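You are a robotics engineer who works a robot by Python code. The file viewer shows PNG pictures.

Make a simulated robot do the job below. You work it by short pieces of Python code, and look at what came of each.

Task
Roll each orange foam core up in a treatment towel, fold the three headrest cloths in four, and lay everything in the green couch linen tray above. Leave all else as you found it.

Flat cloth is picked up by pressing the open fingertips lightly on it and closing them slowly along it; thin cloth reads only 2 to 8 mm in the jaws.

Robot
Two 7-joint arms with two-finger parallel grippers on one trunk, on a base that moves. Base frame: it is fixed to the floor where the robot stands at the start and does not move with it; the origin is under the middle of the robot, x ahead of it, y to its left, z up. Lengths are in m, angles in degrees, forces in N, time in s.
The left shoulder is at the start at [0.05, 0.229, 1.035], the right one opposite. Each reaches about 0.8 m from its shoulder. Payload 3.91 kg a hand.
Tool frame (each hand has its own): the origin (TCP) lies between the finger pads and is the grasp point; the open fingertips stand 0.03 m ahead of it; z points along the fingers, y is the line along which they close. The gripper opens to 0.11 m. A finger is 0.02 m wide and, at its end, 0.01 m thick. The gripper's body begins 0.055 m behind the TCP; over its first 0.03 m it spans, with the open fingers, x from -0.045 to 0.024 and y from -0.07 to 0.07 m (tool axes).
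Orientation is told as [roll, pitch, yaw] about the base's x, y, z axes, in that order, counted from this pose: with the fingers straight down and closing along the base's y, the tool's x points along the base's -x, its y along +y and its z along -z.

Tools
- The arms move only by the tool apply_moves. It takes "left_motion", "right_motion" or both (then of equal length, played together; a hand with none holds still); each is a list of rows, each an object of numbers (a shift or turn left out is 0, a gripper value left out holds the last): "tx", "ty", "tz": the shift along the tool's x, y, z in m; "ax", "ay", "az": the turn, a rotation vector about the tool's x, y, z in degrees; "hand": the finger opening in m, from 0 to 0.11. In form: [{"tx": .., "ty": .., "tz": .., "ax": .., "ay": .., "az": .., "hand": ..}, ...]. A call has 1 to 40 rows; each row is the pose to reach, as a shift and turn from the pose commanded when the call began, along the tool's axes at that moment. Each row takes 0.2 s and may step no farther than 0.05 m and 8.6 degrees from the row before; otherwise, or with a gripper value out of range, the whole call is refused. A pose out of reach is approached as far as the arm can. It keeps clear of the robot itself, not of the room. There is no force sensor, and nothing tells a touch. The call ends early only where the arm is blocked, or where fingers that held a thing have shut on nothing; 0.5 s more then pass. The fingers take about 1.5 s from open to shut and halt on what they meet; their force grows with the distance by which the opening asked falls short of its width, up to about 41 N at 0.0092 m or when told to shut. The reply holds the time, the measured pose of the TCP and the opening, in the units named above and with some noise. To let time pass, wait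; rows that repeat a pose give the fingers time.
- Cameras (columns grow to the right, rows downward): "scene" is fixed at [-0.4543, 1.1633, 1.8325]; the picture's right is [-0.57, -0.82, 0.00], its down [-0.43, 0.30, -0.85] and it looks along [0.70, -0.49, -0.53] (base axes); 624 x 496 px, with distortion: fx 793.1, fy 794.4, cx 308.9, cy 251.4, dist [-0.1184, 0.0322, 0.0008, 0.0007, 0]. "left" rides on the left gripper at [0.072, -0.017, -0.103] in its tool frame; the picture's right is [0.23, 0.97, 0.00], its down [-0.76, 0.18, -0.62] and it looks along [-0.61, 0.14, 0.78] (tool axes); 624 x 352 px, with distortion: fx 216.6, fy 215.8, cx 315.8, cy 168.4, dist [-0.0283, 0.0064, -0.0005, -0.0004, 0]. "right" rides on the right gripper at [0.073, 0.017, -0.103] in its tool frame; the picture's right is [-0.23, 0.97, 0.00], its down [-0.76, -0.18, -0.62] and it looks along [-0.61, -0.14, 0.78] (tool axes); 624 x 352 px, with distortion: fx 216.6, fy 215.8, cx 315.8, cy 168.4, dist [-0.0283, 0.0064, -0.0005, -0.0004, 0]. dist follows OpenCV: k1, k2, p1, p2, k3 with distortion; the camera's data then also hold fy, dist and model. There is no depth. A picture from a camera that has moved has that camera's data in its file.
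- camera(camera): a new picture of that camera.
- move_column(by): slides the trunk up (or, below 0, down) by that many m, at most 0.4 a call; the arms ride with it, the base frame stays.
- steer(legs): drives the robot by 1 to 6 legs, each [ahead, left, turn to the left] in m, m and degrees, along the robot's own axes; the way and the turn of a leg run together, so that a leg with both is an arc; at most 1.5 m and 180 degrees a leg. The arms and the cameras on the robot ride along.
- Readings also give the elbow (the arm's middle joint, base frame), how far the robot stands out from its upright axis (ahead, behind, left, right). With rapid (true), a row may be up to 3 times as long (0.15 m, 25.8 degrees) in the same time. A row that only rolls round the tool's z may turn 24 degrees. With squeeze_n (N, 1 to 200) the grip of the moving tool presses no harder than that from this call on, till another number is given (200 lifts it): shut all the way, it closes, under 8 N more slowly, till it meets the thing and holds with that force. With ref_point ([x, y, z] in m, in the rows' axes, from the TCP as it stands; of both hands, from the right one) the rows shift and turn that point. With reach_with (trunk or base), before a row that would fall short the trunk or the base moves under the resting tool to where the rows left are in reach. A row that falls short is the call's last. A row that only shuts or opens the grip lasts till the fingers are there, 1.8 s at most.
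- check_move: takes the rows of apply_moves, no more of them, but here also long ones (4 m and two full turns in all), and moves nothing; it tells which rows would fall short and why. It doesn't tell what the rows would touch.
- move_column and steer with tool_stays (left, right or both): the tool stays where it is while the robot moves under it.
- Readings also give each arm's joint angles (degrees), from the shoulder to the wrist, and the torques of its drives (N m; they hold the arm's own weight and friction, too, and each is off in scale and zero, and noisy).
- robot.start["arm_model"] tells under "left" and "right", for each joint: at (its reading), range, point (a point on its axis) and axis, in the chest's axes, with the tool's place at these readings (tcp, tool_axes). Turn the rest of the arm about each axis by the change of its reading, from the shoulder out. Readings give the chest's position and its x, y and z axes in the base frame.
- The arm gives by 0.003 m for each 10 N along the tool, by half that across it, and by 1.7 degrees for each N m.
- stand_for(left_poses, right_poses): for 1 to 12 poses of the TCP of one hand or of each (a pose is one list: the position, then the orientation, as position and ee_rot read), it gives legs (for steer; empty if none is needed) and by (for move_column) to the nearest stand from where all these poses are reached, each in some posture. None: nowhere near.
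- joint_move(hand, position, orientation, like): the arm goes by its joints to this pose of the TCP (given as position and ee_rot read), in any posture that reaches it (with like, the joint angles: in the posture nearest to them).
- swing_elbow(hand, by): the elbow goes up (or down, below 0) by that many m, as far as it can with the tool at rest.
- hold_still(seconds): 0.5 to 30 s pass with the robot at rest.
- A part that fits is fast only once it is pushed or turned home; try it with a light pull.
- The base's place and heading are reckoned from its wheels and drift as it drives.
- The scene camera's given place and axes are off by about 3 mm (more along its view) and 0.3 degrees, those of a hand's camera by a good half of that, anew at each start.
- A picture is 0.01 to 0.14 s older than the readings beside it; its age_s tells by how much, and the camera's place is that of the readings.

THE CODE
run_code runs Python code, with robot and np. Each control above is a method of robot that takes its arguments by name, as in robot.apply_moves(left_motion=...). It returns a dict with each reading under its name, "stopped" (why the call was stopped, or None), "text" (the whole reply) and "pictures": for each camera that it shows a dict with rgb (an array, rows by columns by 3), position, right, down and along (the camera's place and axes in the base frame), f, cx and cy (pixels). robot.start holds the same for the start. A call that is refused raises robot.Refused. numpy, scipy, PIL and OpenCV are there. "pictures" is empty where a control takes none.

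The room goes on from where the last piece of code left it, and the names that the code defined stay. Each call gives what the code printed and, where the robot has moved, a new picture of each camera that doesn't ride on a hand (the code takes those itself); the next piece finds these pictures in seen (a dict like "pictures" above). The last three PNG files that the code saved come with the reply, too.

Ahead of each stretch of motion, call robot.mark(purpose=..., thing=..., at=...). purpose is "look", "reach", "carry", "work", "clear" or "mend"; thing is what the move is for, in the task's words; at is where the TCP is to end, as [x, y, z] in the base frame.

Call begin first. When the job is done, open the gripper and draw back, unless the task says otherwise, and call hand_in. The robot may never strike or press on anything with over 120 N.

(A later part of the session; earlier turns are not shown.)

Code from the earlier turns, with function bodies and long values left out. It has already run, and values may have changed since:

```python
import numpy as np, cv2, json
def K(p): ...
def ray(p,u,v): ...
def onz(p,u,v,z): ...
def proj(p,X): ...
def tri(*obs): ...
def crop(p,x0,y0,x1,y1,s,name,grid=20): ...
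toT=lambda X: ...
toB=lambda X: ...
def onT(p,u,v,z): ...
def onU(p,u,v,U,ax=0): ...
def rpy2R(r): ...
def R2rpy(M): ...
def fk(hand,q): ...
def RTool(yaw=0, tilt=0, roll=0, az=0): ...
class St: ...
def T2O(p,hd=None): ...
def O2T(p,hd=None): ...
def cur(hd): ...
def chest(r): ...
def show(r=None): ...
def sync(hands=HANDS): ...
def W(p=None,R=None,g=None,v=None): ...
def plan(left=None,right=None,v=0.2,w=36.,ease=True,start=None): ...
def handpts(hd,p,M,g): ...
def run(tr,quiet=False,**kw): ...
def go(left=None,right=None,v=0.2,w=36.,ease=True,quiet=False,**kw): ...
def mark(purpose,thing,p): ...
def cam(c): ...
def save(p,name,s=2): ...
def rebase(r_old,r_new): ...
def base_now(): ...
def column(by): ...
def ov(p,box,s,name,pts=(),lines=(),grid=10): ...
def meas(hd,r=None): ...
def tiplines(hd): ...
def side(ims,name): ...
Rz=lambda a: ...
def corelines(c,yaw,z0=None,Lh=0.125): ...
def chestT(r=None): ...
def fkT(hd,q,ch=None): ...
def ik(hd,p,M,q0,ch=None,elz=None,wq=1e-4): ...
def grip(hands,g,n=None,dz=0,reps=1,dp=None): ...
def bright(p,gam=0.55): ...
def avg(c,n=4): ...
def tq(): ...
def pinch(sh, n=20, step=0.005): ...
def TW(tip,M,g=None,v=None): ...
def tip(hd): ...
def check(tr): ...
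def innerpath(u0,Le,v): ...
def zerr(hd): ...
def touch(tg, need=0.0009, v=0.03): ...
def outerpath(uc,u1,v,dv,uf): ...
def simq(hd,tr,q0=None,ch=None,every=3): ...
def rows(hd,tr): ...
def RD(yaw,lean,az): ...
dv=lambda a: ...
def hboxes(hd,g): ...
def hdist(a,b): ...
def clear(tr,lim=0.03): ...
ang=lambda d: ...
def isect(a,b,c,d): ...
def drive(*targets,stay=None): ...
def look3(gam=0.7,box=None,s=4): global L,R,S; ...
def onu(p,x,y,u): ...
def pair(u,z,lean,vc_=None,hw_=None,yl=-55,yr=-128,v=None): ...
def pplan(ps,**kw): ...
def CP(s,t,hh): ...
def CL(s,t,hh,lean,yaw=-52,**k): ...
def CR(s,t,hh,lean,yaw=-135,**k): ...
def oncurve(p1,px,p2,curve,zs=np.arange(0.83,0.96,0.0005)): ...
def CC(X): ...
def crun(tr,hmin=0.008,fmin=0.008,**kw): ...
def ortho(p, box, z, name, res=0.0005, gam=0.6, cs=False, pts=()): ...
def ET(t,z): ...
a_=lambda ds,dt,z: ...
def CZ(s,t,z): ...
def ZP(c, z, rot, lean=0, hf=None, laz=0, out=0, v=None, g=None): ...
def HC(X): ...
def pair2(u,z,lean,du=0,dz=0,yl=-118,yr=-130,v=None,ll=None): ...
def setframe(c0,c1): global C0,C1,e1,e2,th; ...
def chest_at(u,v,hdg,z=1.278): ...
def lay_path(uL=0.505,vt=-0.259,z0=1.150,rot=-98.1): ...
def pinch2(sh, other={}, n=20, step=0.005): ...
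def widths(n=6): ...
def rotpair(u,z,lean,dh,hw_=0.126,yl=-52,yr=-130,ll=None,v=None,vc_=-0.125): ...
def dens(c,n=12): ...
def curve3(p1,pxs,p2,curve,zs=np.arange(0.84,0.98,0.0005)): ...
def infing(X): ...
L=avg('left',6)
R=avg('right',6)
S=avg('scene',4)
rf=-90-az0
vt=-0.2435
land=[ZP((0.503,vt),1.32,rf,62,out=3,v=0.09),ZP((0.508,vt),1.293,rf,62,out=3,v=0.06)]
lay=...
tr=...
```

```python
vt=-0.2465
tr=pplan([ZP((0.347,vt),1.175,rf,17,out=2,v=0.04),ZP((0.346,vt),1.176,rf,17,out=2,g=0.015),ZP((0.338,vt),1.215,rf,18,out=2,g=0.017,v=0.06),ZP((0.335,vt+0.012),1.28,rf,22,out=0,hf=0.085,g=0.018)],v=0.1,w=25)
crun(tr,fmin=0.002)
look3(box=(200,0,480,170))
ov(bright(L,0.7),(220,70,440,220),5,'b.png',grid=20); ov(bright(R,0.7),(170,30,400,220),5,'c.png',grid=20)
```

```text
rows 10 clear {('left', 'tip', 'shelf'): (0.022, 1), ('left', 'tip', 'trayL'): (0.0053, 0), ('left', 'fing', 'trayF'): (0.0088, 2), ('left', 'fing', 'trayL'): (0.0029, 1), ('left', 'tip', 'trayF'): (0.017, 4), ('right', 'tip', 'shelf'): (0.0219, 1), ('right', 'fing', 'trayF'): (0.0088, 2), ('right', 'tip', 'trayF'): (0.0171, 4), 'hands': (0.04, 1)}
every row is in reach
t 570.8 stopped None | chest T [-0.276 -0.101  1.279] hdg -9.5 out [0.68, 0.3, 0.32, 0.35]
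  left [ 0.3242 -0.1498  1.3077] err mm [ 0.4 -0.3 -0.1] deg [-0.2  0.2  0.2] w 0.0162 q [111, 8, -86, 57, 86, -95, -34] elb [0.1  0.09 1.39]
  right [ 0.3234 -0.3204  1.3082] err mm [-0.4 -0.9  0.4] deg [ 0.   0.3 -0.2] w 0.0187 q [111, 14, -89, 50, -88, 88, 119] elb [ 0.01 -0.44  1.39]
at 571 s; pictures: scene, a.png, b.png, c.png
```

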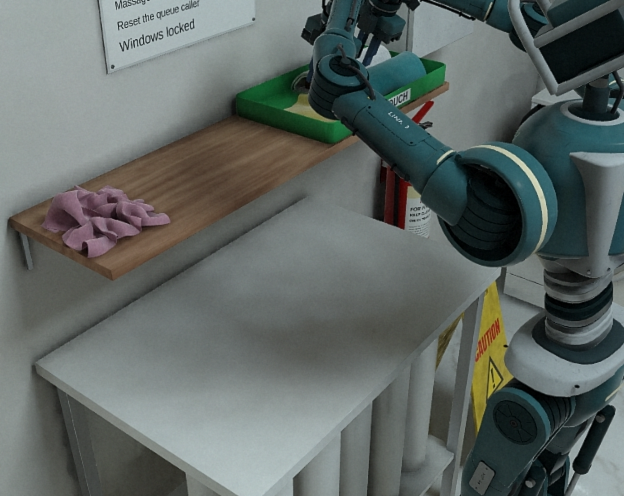

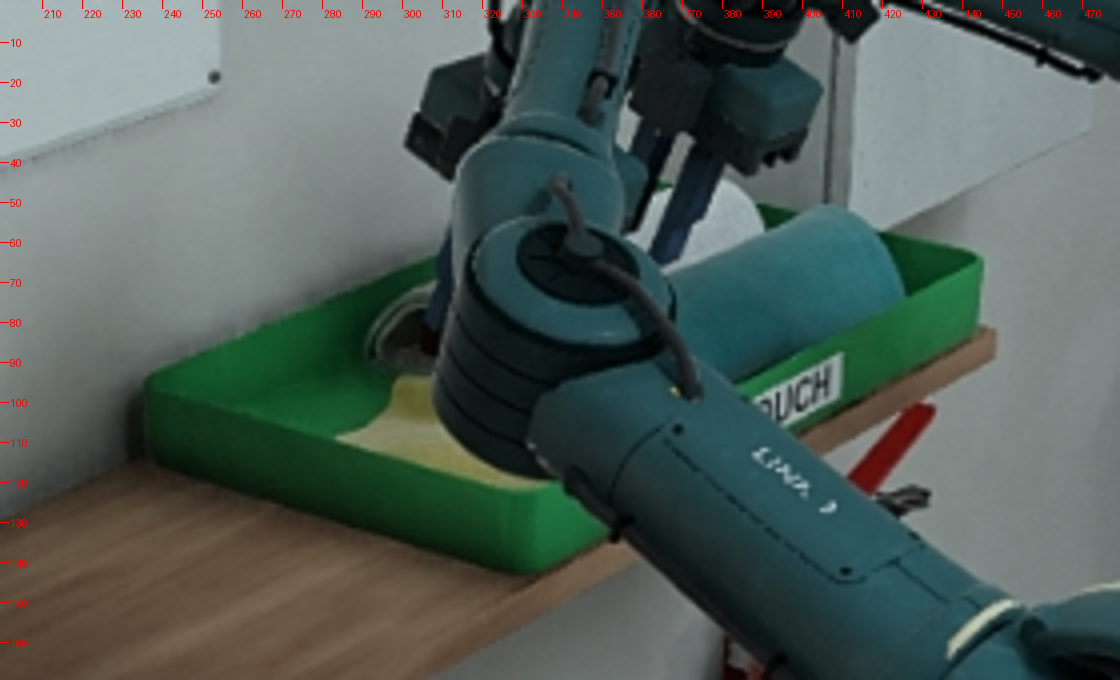

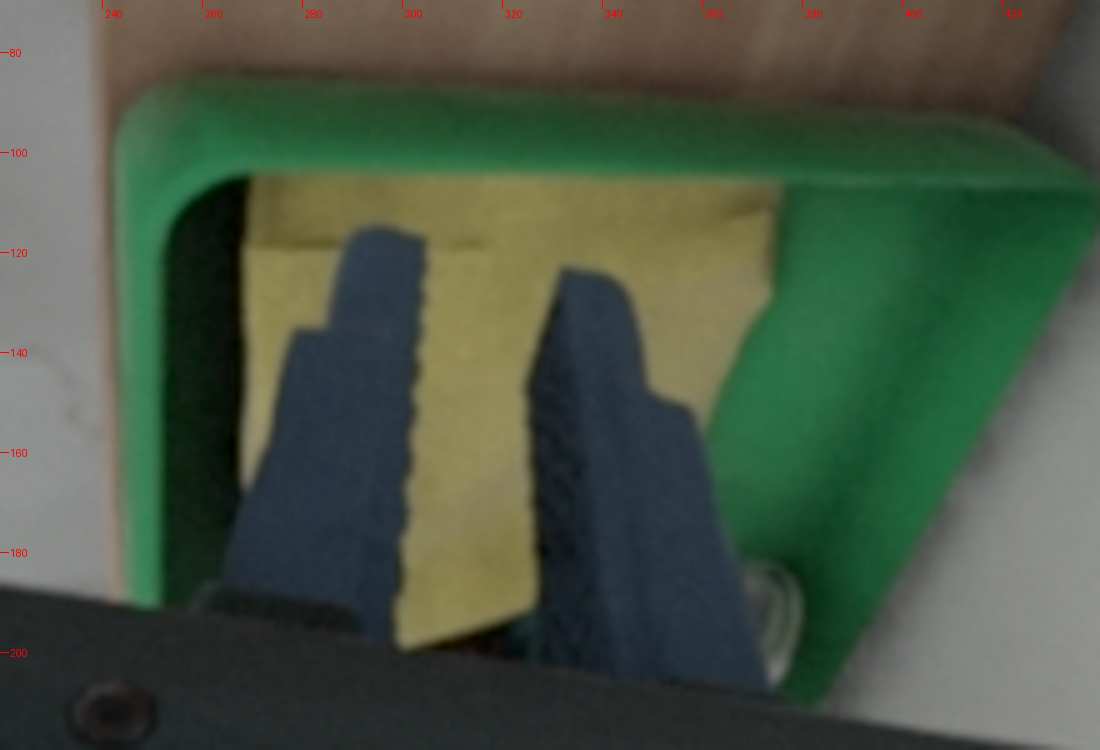

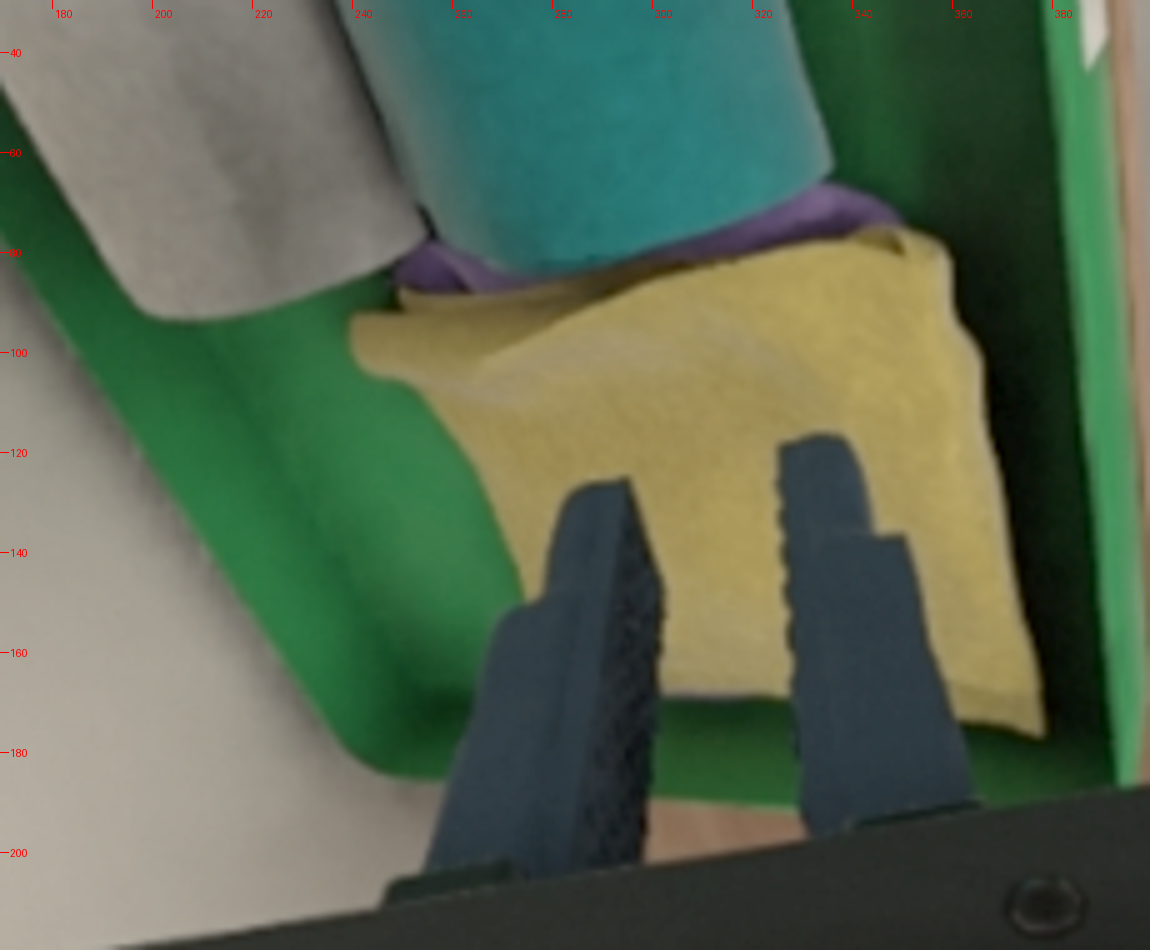

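```python
mark('reach','pink headrest cloth, front-right corner',(0.362,0.278,1.177))
tr=pplan([(TW((0.335,0.05,1.275),RD(-90,16,0),g=0.012),TW((0.27,-0.29,1.285),RD(-200,20,0),g=0.03)),
          (TW((0.35,0.25,1.25),RD(-90,6,0),g=0.012),TW((0.225,-0.20,1.265),RD(-130,24,0),g=0.034)),
          (TW((0.355,0.295,1.225),RD(-90,4,0),g=0.012),TW((0.215,-0.16,1.25),RD(-110,28,0),g=0.034))],v=0.17,w=41)
crun(tr)
L4=avg('left',8); S=avg('scene',6)
ov(bright(L4,0.75),(190,0,490,200),4,'a.png',grid=20)
ortho(L4,(0.28,0.58,0.22,0.44),1.15,'b.png',res=0.0003,gam=0.75,pts=[tip('left')])
ov(S,(220,30,460,160),5,'c.png',grid=20)
```

```text
rows 21 clear {}
every row is in reach
t 575.5 stopped None | chest T [-0.276 -0.102  1.279] hdg -9.5 out [0.61, 0.3, 0.59, 0.34]
  left [0.353  0.2948 1.2553] err mm [ 0.1 -0.2  0.4] deg [ 0.  -0.   0.1] w 0.0133 q [108, 48, -90, 43, 88, -105, -86] elb [0.05 0.3  1.35]
  right [ 0.2003 -0.1609  1.2766] err mm [-0.6 -0.9  0.1] deg [ 0.2 -0.  -0.2] w 0.0331 q [113, 13, -88, 91, -94, 87, -1] elb [ 0.   -0.43  1.4 ]
at 575 s; pictures: scene, a.png, b.png, c.png
```

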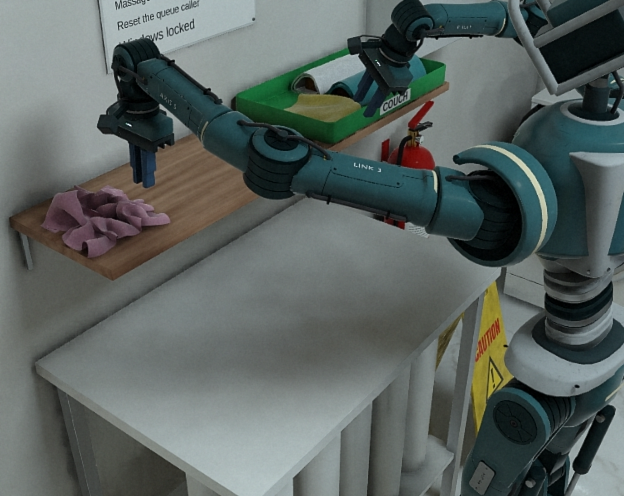

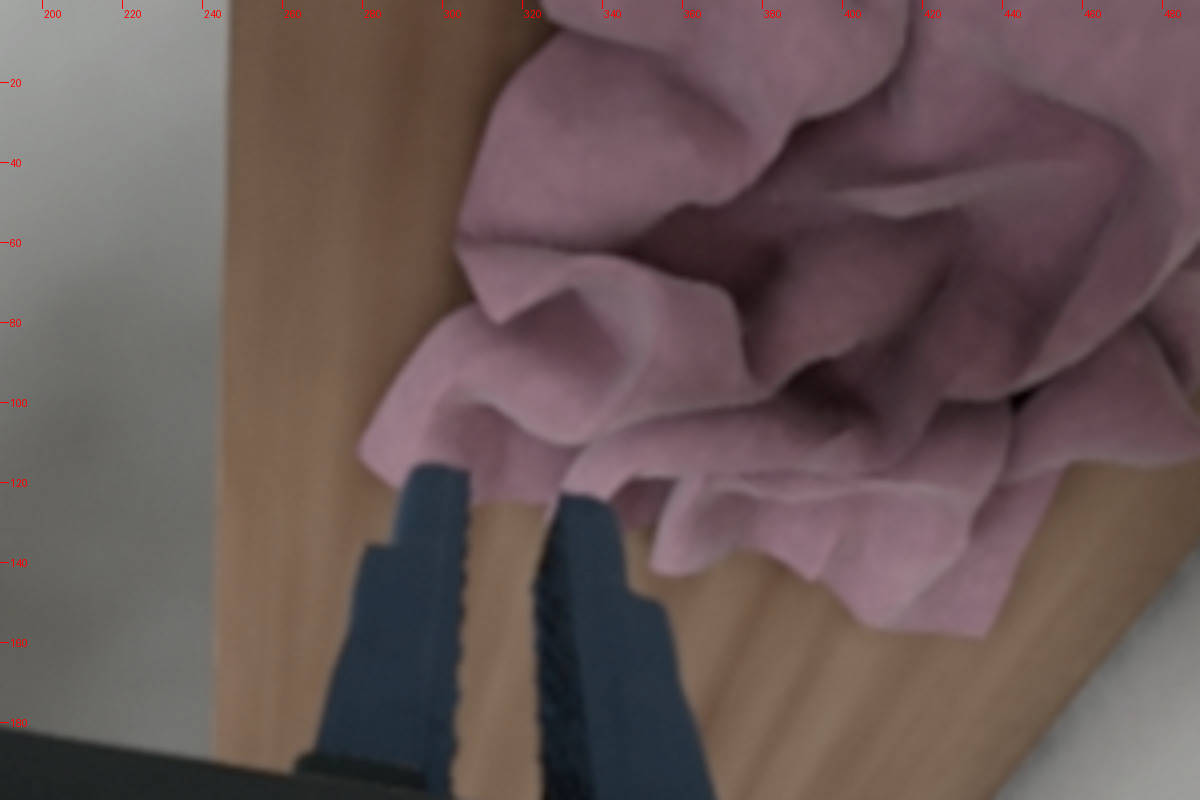

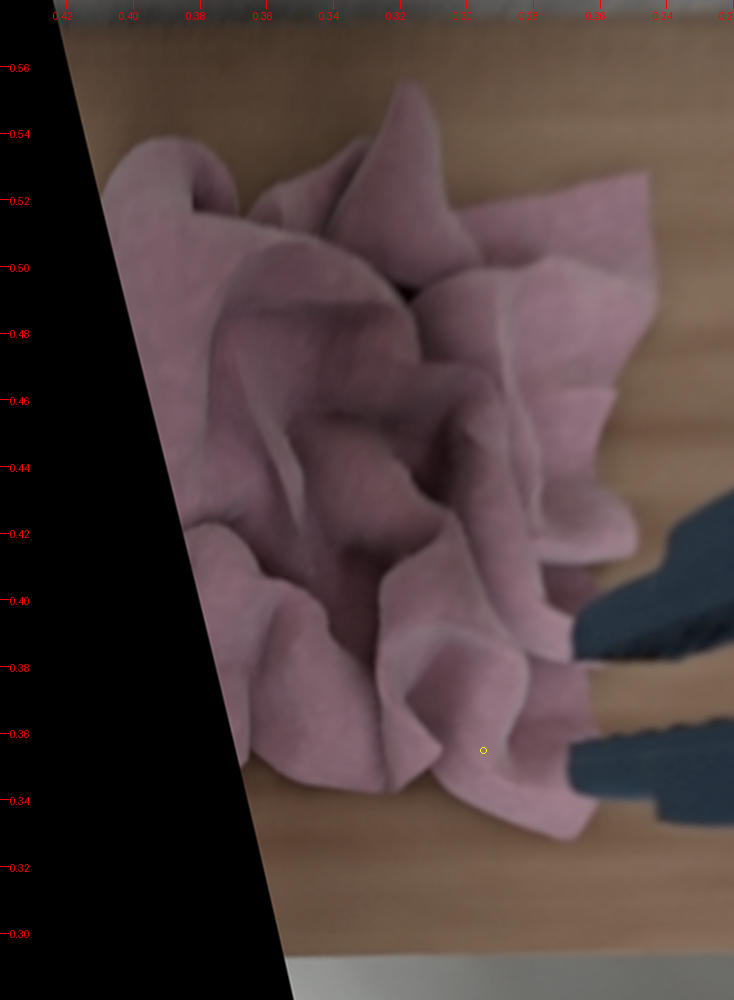

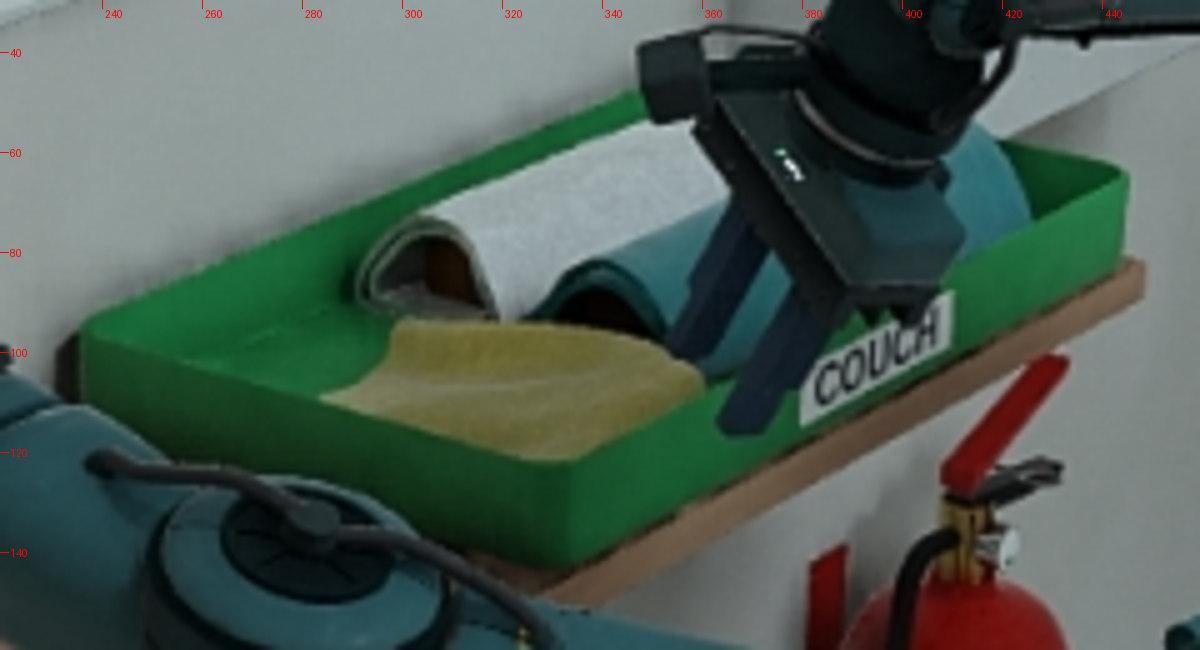

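```python
mark('work','pink headrest cloth, front-right corner',(0.308,0.085,1.176))
zt=1.144
tr=plan(left=[TW((0.362,0.2745,1.175),RD(-90,0,0),g=0.0,v=0.09),TW((0.362,0.2745,zt),RD(-90,0,0),g=0.0,v=0.04)])
crun(tr,quiet=True); print('press',zerr('left'))
tr=plan(left=[TW((0.35,0.22,zt),RD(-90,0,0)),TW((0.333,0.14,zt),RD(-92,0,0)),TW((0.316,0.09,zt),RD(-98,0,0))],v=0.075,w=36)
crun(tr); print('press',zerr('left'))
L=avg('left',5); S=avg('scene',5); R=avg('right',4)
ortho(L,(0.24,0.44,0.0,0.20),1.149,'a.png',res=0.00022,gam=0.7,pts=[tip('left')])
ov(S,(30,120,300,280),5,'b.png',grid=20); save(bright(R,0.7),'c.png')
```

```text
rows 8 clear {('left', 'tip', 'shelf'): (-0.005, 7), ('left', 'fing', 'shelf'): (0.025, 7)}
every row is in reach
press 0.0028999999999999027
rows 14 clear {('left', 'tip', 'shelf'): (-0.005, 13), ('left', 'fing', 'shelf'): (0.025, 13)}
every row is in reach
t 580.5 stopped None | chest T [-0.277 -0.101  1.28 ] hdg -9.5 out [0.61, 0.3, 0.48, 0.34]
  left [0.3156 0.089  1.1775] err mm [-0.4 -1.   3.5] deg [0.  0.  0.2] w 0.0 q [100, 42, -90, 73, 95, -98, -57] elb [0.08 0.27 1.32]
  right [ 0.1998 -0.1605  1.2768] err mm [-1.1 -0.5  0.3] deg [ 0.2 -0.  -0.1] w 0.0331 q [113, 13, -88, 90, -94, 87, -1] elb [ 0.   -0.43  1.4 ]
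press 0.0035000000000000586
at 581 s; pictures: scene, a.png, b.png, c.png
```

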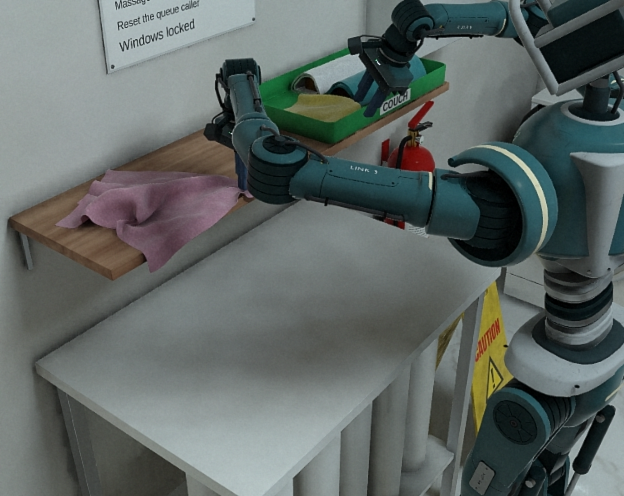

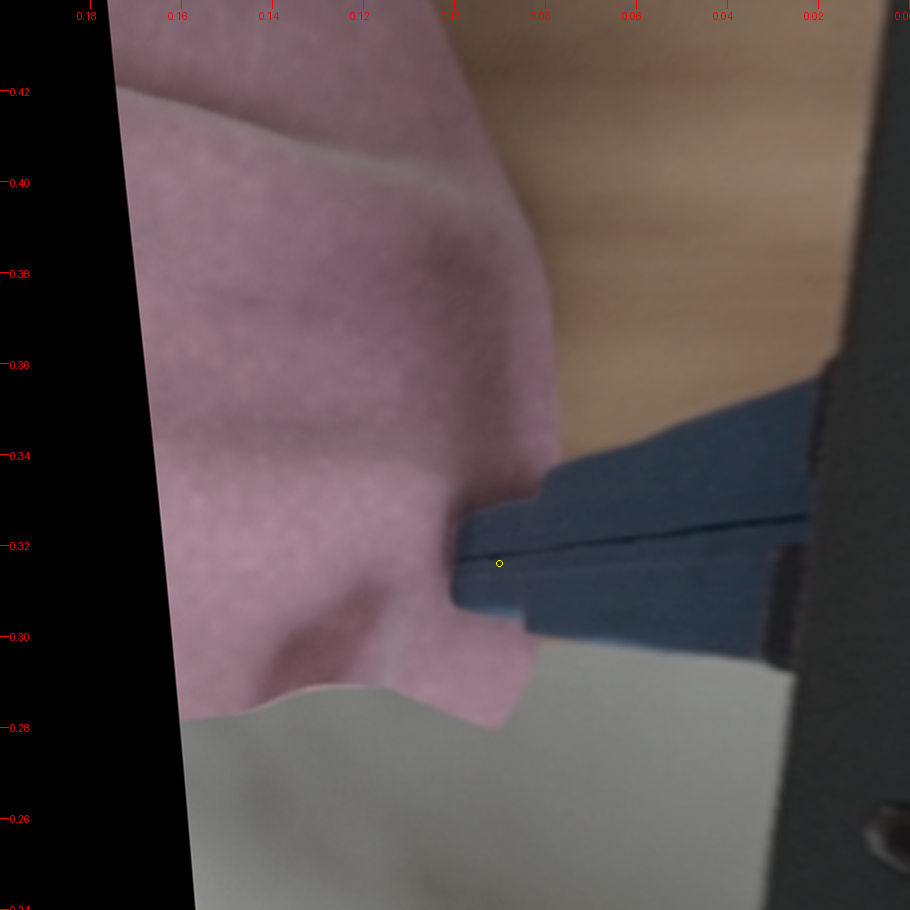

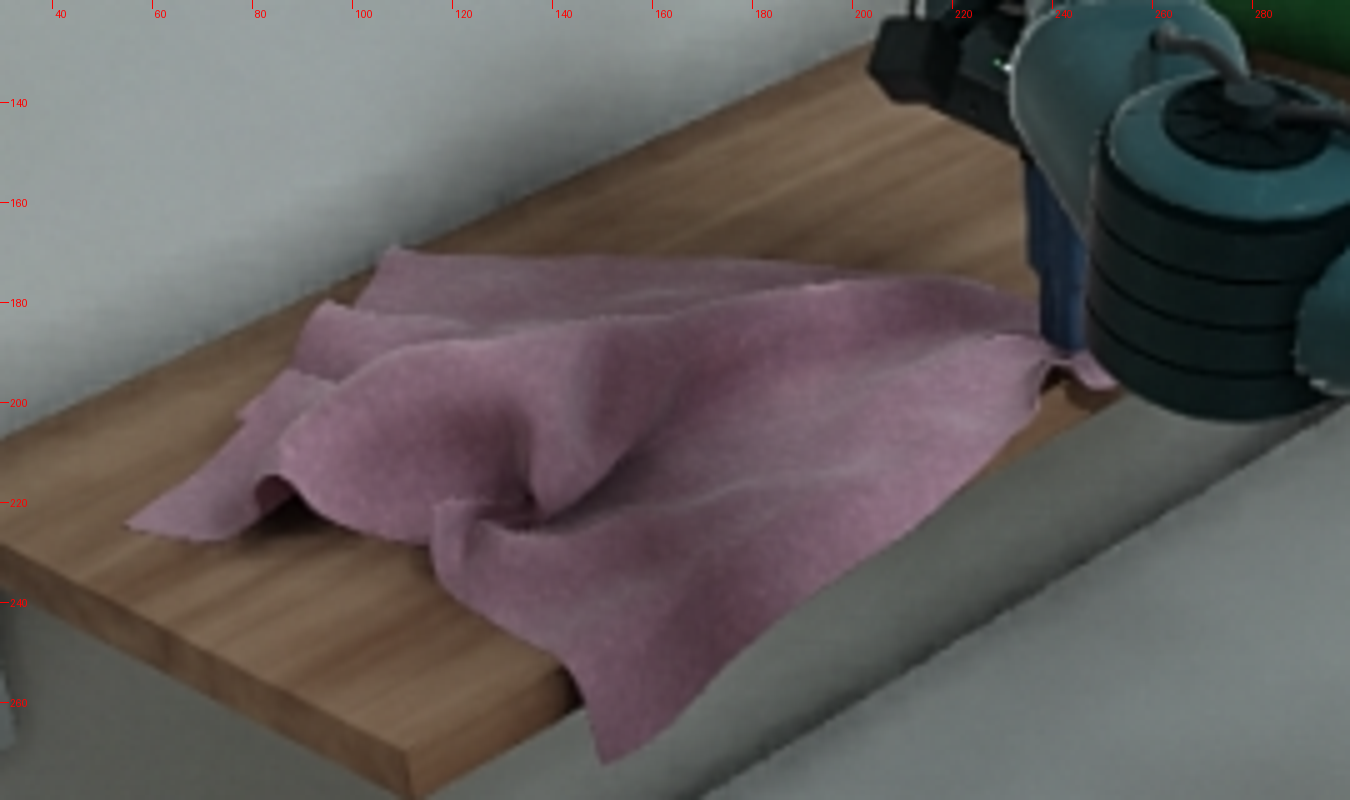

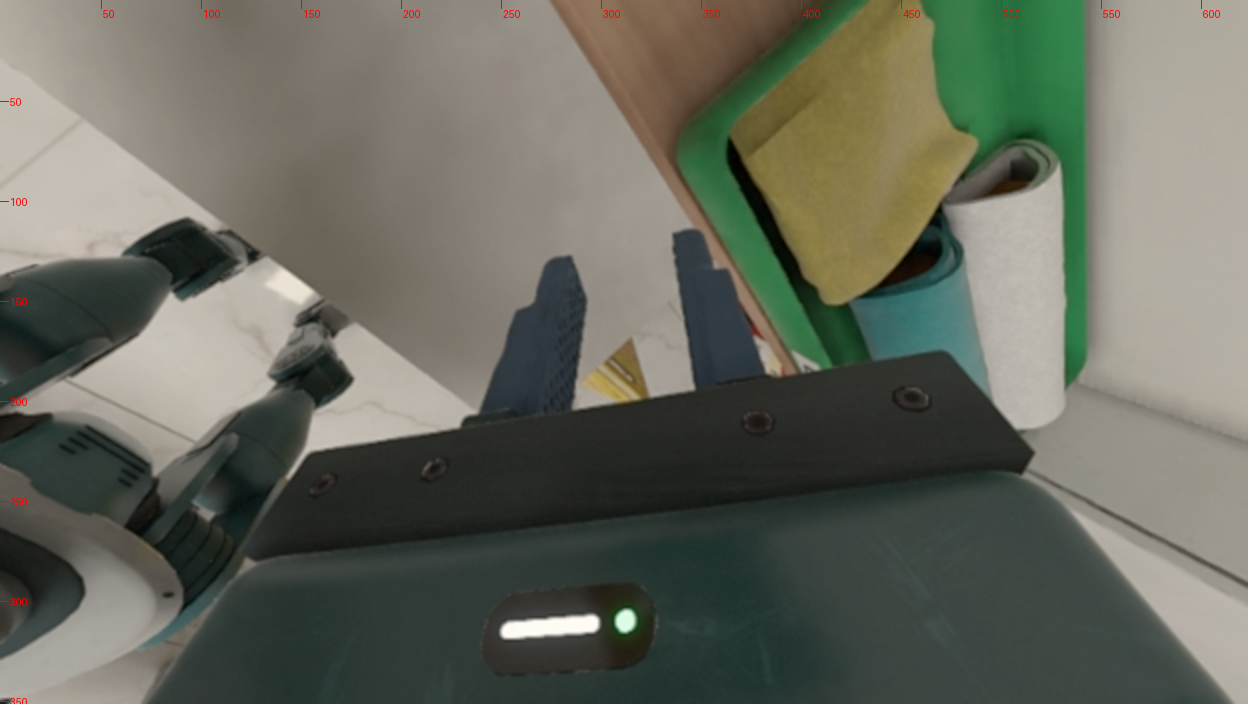

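```python
tr=plan(left=[TW((0.308,0.087,zt),RD(-98,0,0),v=0.04)]); crun(tr,quiet=True)
mark('reach','pink headrest cloth, both front corners',(0.24,0.35,1.15))
tr=pplan([(TW((0.307,0.086,1.165),RD(-98,2,0),v=0.06),TW((0.213,-0.15,1.243),RD(-107,31,0))),
          (TW((0.30,0.12,1.215),RD(-104,25,-16),g=0.03),TW((0.235,-0.10,1.215),RD(-106,52,-16),g=0.036))],v=0.12,w=36)
crun(tr,quiet=True)
c,h0=base_now(); drive((c[0],c[1],7.0))
print(tip('left'),tip('right'))
tr=pplan([(TW((0.205,0.352,1.15),RD(-90,72,0),g=0.05),TW((0.24,0.088,1.166),RD(-90,68,0),g=0.036))],v=0.12,w=36)
check(tr); simq('left',tr); simq('right',tr)
S=avg('scene',5); ov(S,(30,120,300,280),5,'b.png',grid=20)
```

```text
rows 2 clear {('left', 'tip', 'shelf'): (-0.005, 1), ('left', 'fing', 'shelf'): (0.025, 1)}
every row is in reach
rows 7 clear {('left', 'tip', 'shelf'): (-0.0002, 0), ('left', 'fing', 'shelf'): (0.0297, 0)}
every row is in reach
legs [[0.0, 0.0, 16.51]]
t 584.8 stopped None | chest T [-0.276 -0.101  1.279] hdg 7.0 out [0.56, 0.3, 0.56, 0.3]
  left [0.2006 0.2741 1.2421] err mm [0. 0. 0.] deg [-0. -0.  0.] w 0.0299 q [104, 62, -83, 100, 86, -86, -56] elb [-0.13  0.41  1.32]
  right [0.189  0.0489 1.2337] err mm [0. 0. 0.] deg [-0. -0.  0.] w 0.0364 q [116, -4, -102, 92, -116, 87, 14] elb [ 0.07 -0.25  1.41]
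[0.2132 0.2742 1.2149] [0.2127 0.049  1.2153]
rows 8 clear {}
every row is in reach
   0 [103, 65, -83, 103, 84, -83, -56] 0.0 [-0.14  0.42  1.31]
   3 [94, 81, -86, 117, 67, -56, -52] 0.0 [-0.22  0.44  1.29]
   6 [86, 92, -95, 121, 27, -25, -26] 0.0 [-0.28  0.44  1.28]
   7 [85, 92, -98, 120, 16, -22, -16] 0.0 [-0.29  0.44  1.28]
   0 [115, -5, -103, 92, -117, 87, 15] 0.0 [ 0.07 -0.24  1.41]
   3 [113, -10, -108, 89, -125, 87, 21] 0.0 [ 0.07 -0.22  1.39]
   6 [110, -15, -113, 85, -132, 86, 26] 0.0 [ 0.07 -0.19  1.37]
   7 [109, -16, -114, 84, -133, 87, 26] 0.0 [ 0.07 -0.19  1.37]
at 585 s; pictures: scene, b.png
```

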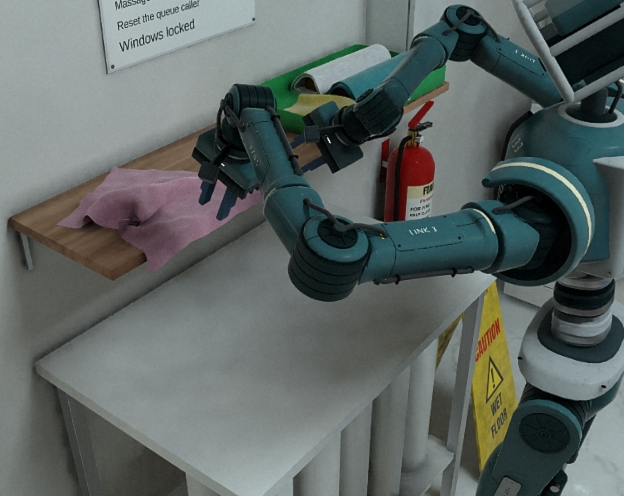

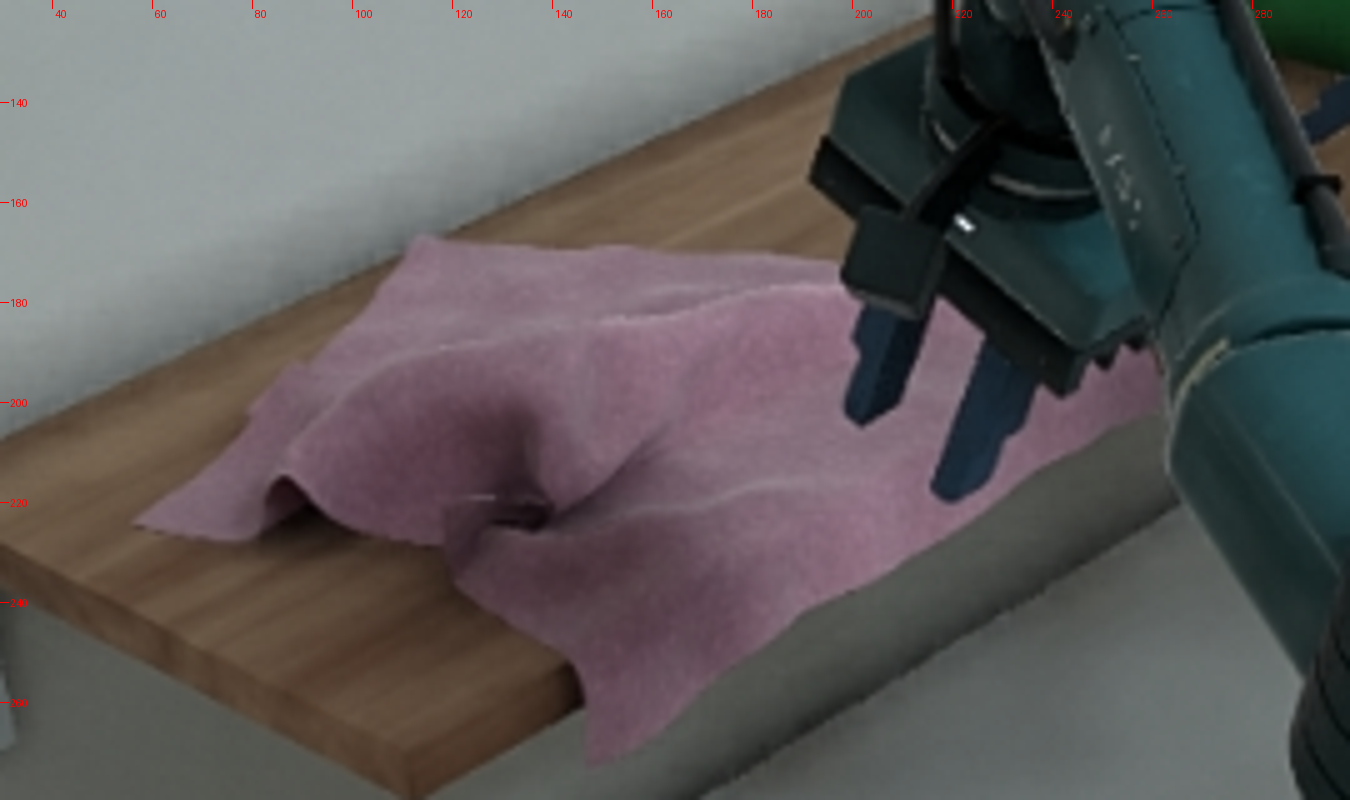

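```python
L5=avg('left',5); R5=avg('right',5)
tr=pplan([(TW((0.21,0.35,1.15),RD(-90,70,0),g=0.046),TW((0.238,0.084,1.168),RD(-90,68,0),g=0.036))],v=0.12,w=36)
crun(tr)
L=avg('left',8); R=avg('right',8); S=avg('scene',6)
ov(bright(L,0.7),(170,0,470,200),4,'a.png',grid=20); ov(bright(R,0.7),(160,0,460,200),4,'b.png',grid=20); ov(S,(100,150,300,300),6,'c.png',grid=20)
```

```text
rows 8 clear {}
every row is in reach
t 586.8 stopped None | chest T [-0.276 -0.101  1.279] hdg 7.0 out [0.56, 0.3, 0.6, 0.3]
  left [0.1821 0.3505 1.1604] err mm [0.3 0.5 0.1] deg [-0.3  0.1 -0.2] w 0.0461 q [80, 91, -91, 119, 25, -23, -24] elb [-0.28  0.44  1.28]
  right [0.211  0.0839 1.1793] err mm [ 0.8 -0.1  0.1] deg [-0.1 -0.1 -0.1] w 0.0364 q [110, -15, -114, 85, -133, 87, 26] elb [ 0.07 -0.19  1.37]
at 587 s; pictures: scene, a.png, b.png, c.png
```

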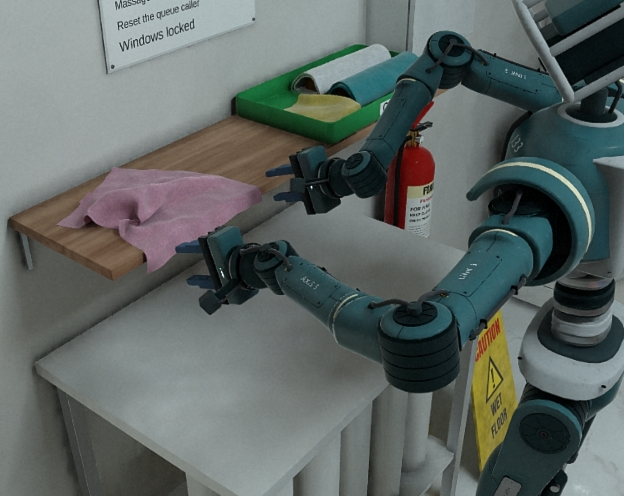

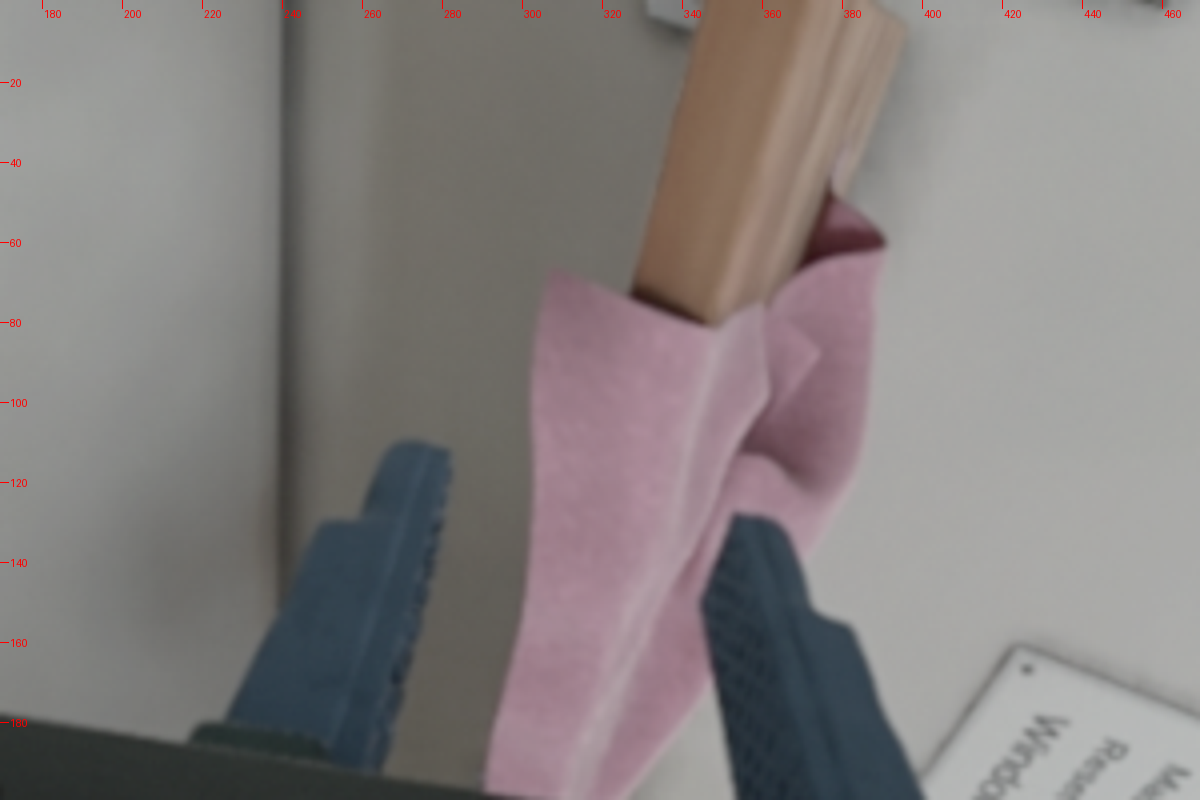

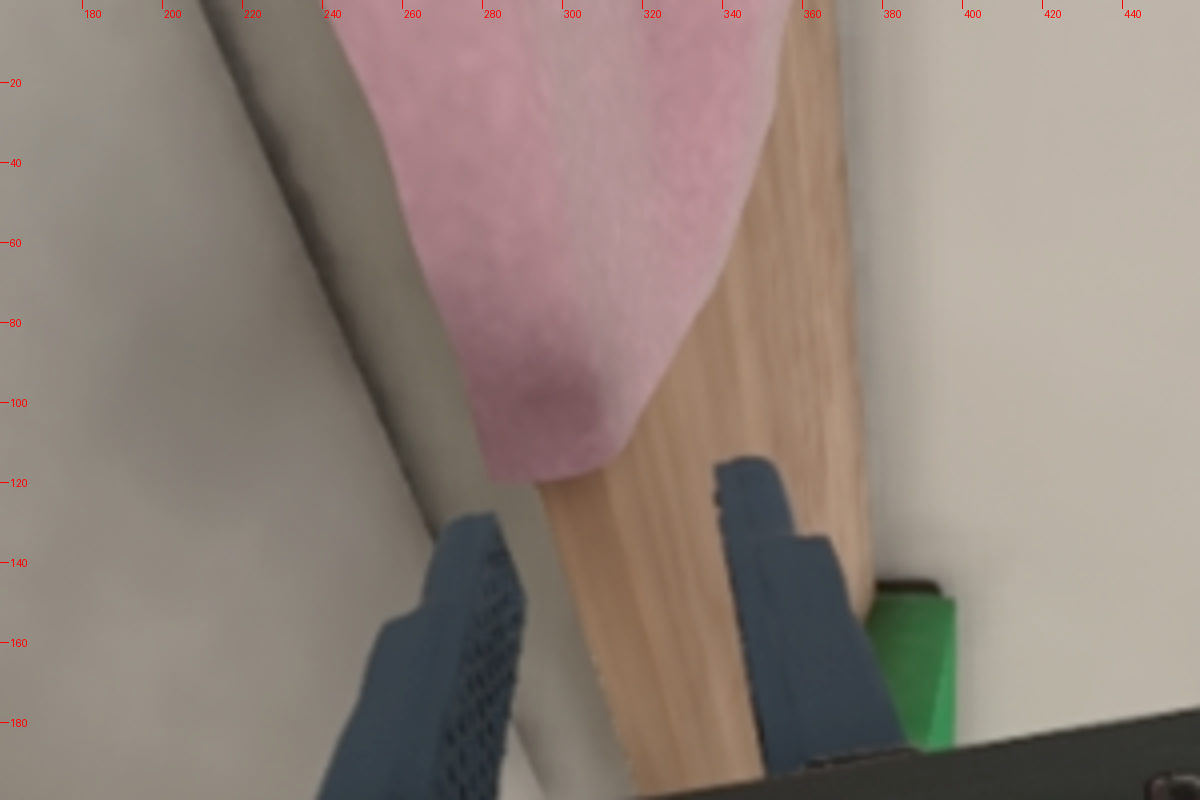

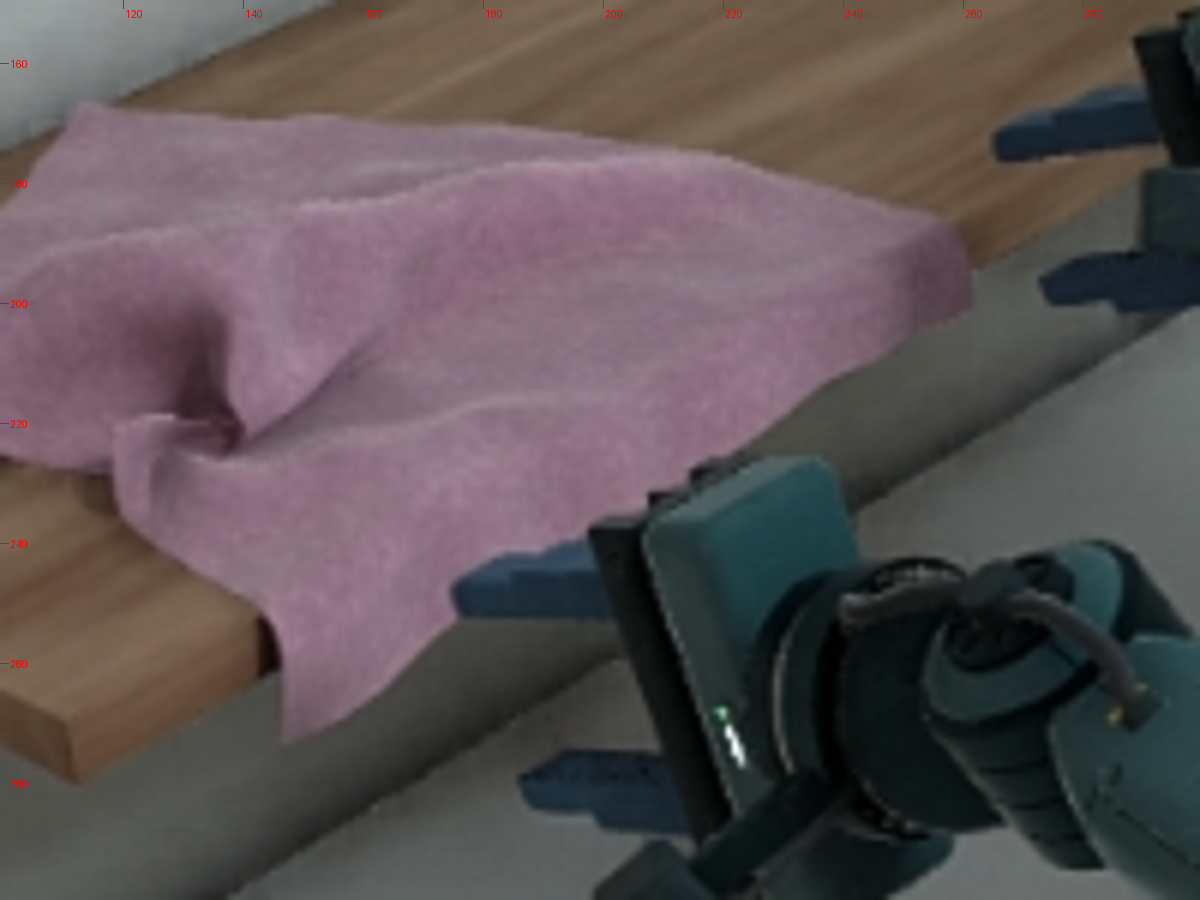

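```python
print('FL tip',tri((L,307,67),(S,147,273.3)))
print('FL cross',tri((L,348,81),(S,143.5,250)))
print('FL mid',tri((L,328,75),(S,146.5,261)))
print('FR tip',tri((R,282,119.5),(S,261.5,200.5)))
print('FR cross',tri((R,314,113),(S,257,186)))
print('FR mid',tri((R,299,119.5),(S,261,193)))
fe=[(147,273.3),(160,266),(175,253),(200,238),(223,224),(235,215),(250,206),(261.5,200.5)]
print(curve3(L,[(303,90),(303,120),(300,150),(293,180)],S,fe,zs=np.arange(1.08,1.16,0.0005)).round(3))
print(curve3(R,[(277,100),(270,78),(261,55),(254,30),(243,5)],S,fe,zs=np.arange(1.08,1.16,0.0005)).round(3))
print('shelf top edge L',[onz(L,*p,1.147).round(4).tolist() for p in [(365,25),(352,62)]],'bottom',[onz(L,*p,1.127).round(4).tolist() for p in [(343,10),(330,66)]])
print('shelf top edge R',[onz(R,*p,1.147).round(4).tolist() for p in [(314,125),(333,190)]],'bottom',[onz(R,*p,1.127).round(4).tolist() for p in [(297,128),(318,195)]])
save(bright(L5,0.7),'a.png'); save(bright(R5,0.7),'b.png')
```

```text
FL tip (array([0.2831, 0.369 , 1.1115]), [0.0029, 0.0029])
FL cross (array([0.2904, 0.3661, 1.1516]), [0.0043, 0.0043])
FL mid (array([0.2843, 0.3671, 1.1331]), [0.0041, 0.0041])
FR tip (array([0.2796, 0.0751, 1.1209]), [0.006, 0.006])
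FR cross (array([0.2981, 0.0689, 1.144 ]), [0.0048, 0.0048])
FR mid (array([0.2874, 0.069 , 1.1326]), [0.0049, 0.0049])
[[0.291 0.346 1.107 0.107]
 [0.285 0.317 1.116 0.701]
 [0.284 0.28  1.12  0.684]
 [0.286 0.229 1.12  0.22 ]]
[[0.327 0.074 1.08  4.948]
 [0.329 0.099 1.08  4.279]
 [0.327 0.124 1.08  3.674]
 [0.33  0.146 1.08  2.317]
 [0.326 0.167 1.08  3.242]]
shelf top edge L [[0.2984, 0.4148, 1.147], [0.2912, 0.3857, 1.147]] bottom [[0.2913, 0.4203, 1.127], [0.2967, 0.3752, 1.127]]
shelf top edge R [[0.2774, 0.0682, 1.147], [0.2819, -0.0201, 1.147]] bottom [[0.2795, 0.0641, 1.127], [0.2787, -0.0287, 1.127]]
at 587 s; pictures: a.png, b.png
```

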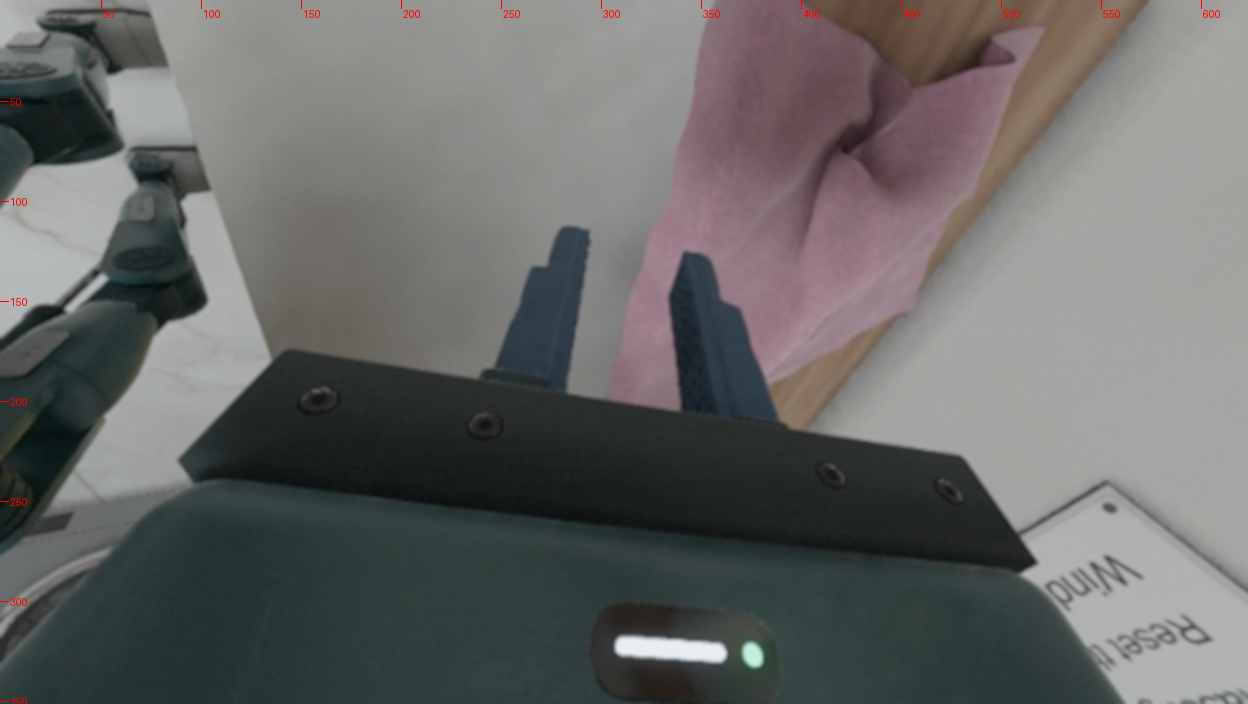

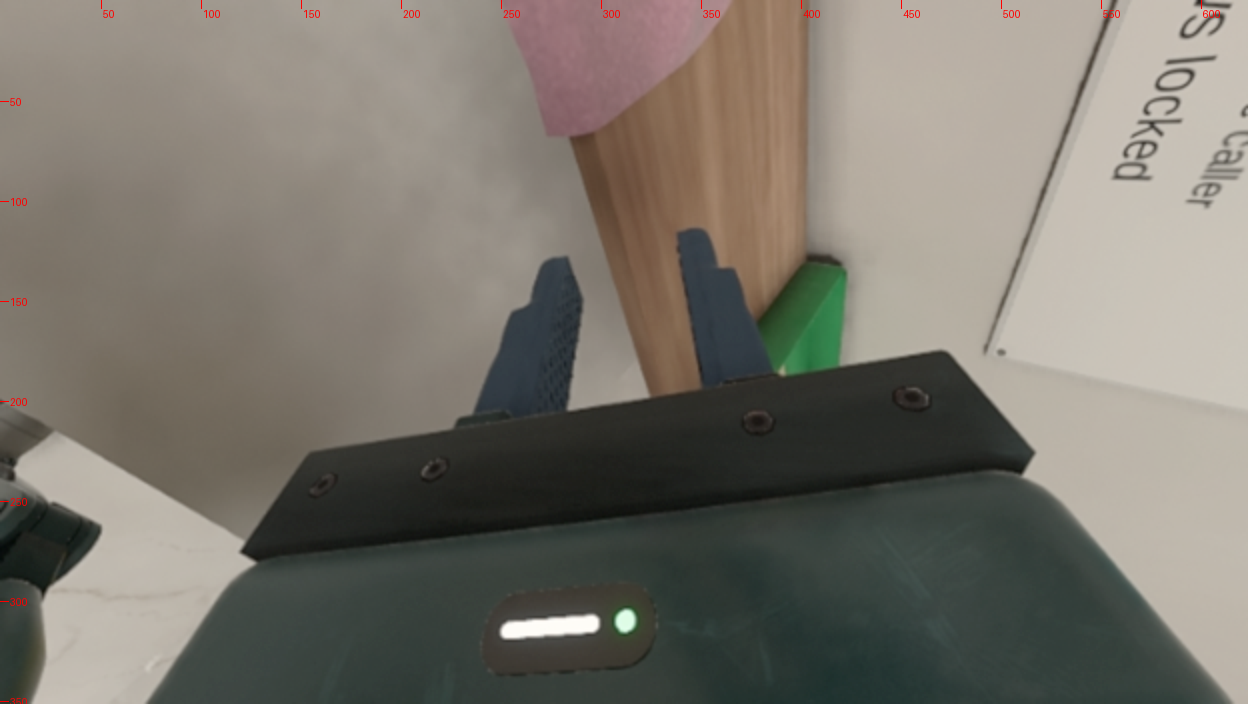

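```python
ov(bright(R5,0.6),(250,40,370,200),7,'a.png',grid=10); ov(bright(R,0.6),(250,80,370,200),8,'b.png',grid=10); ov(bright(L,0.6),(290,0,410,120),8,'c.png',grid=10)
print('FR tip own',tri((R,282,119.5),(R5,273,67)))
for uu in (0.279,0.283,0.287): print(uu,'FL',onu(L,307,67,uu).round(4),'FR',onu(R,282,119.5,uu).round(4))
print(np.round(ray(L,307,67)[0],3),np.round(ray(R,307,67)[0],3),np.round(ray(R5,307,67)[0],3))
```

```text
FR tip own (array([0.2749, 0.0762, 1.1171]), [0.0001, 0.0001])
0.279 FL [0.279  0.3719 1.1106] FR [0.279  0.0739 1.1139]
0.283 FL [0.283  0.3709 1.1093] FR [0.283  0.0718 1.1109]
0.287 FL [0.287  0.3699 1.1079] FR [0.287  0.0697 1.1078]
[0.079 0.423 1.18 ] [0.122 0.156 1.233] [0.118 0.121 1.31 ]
at 587 s; pictures: a.png, b.png, c.png
```

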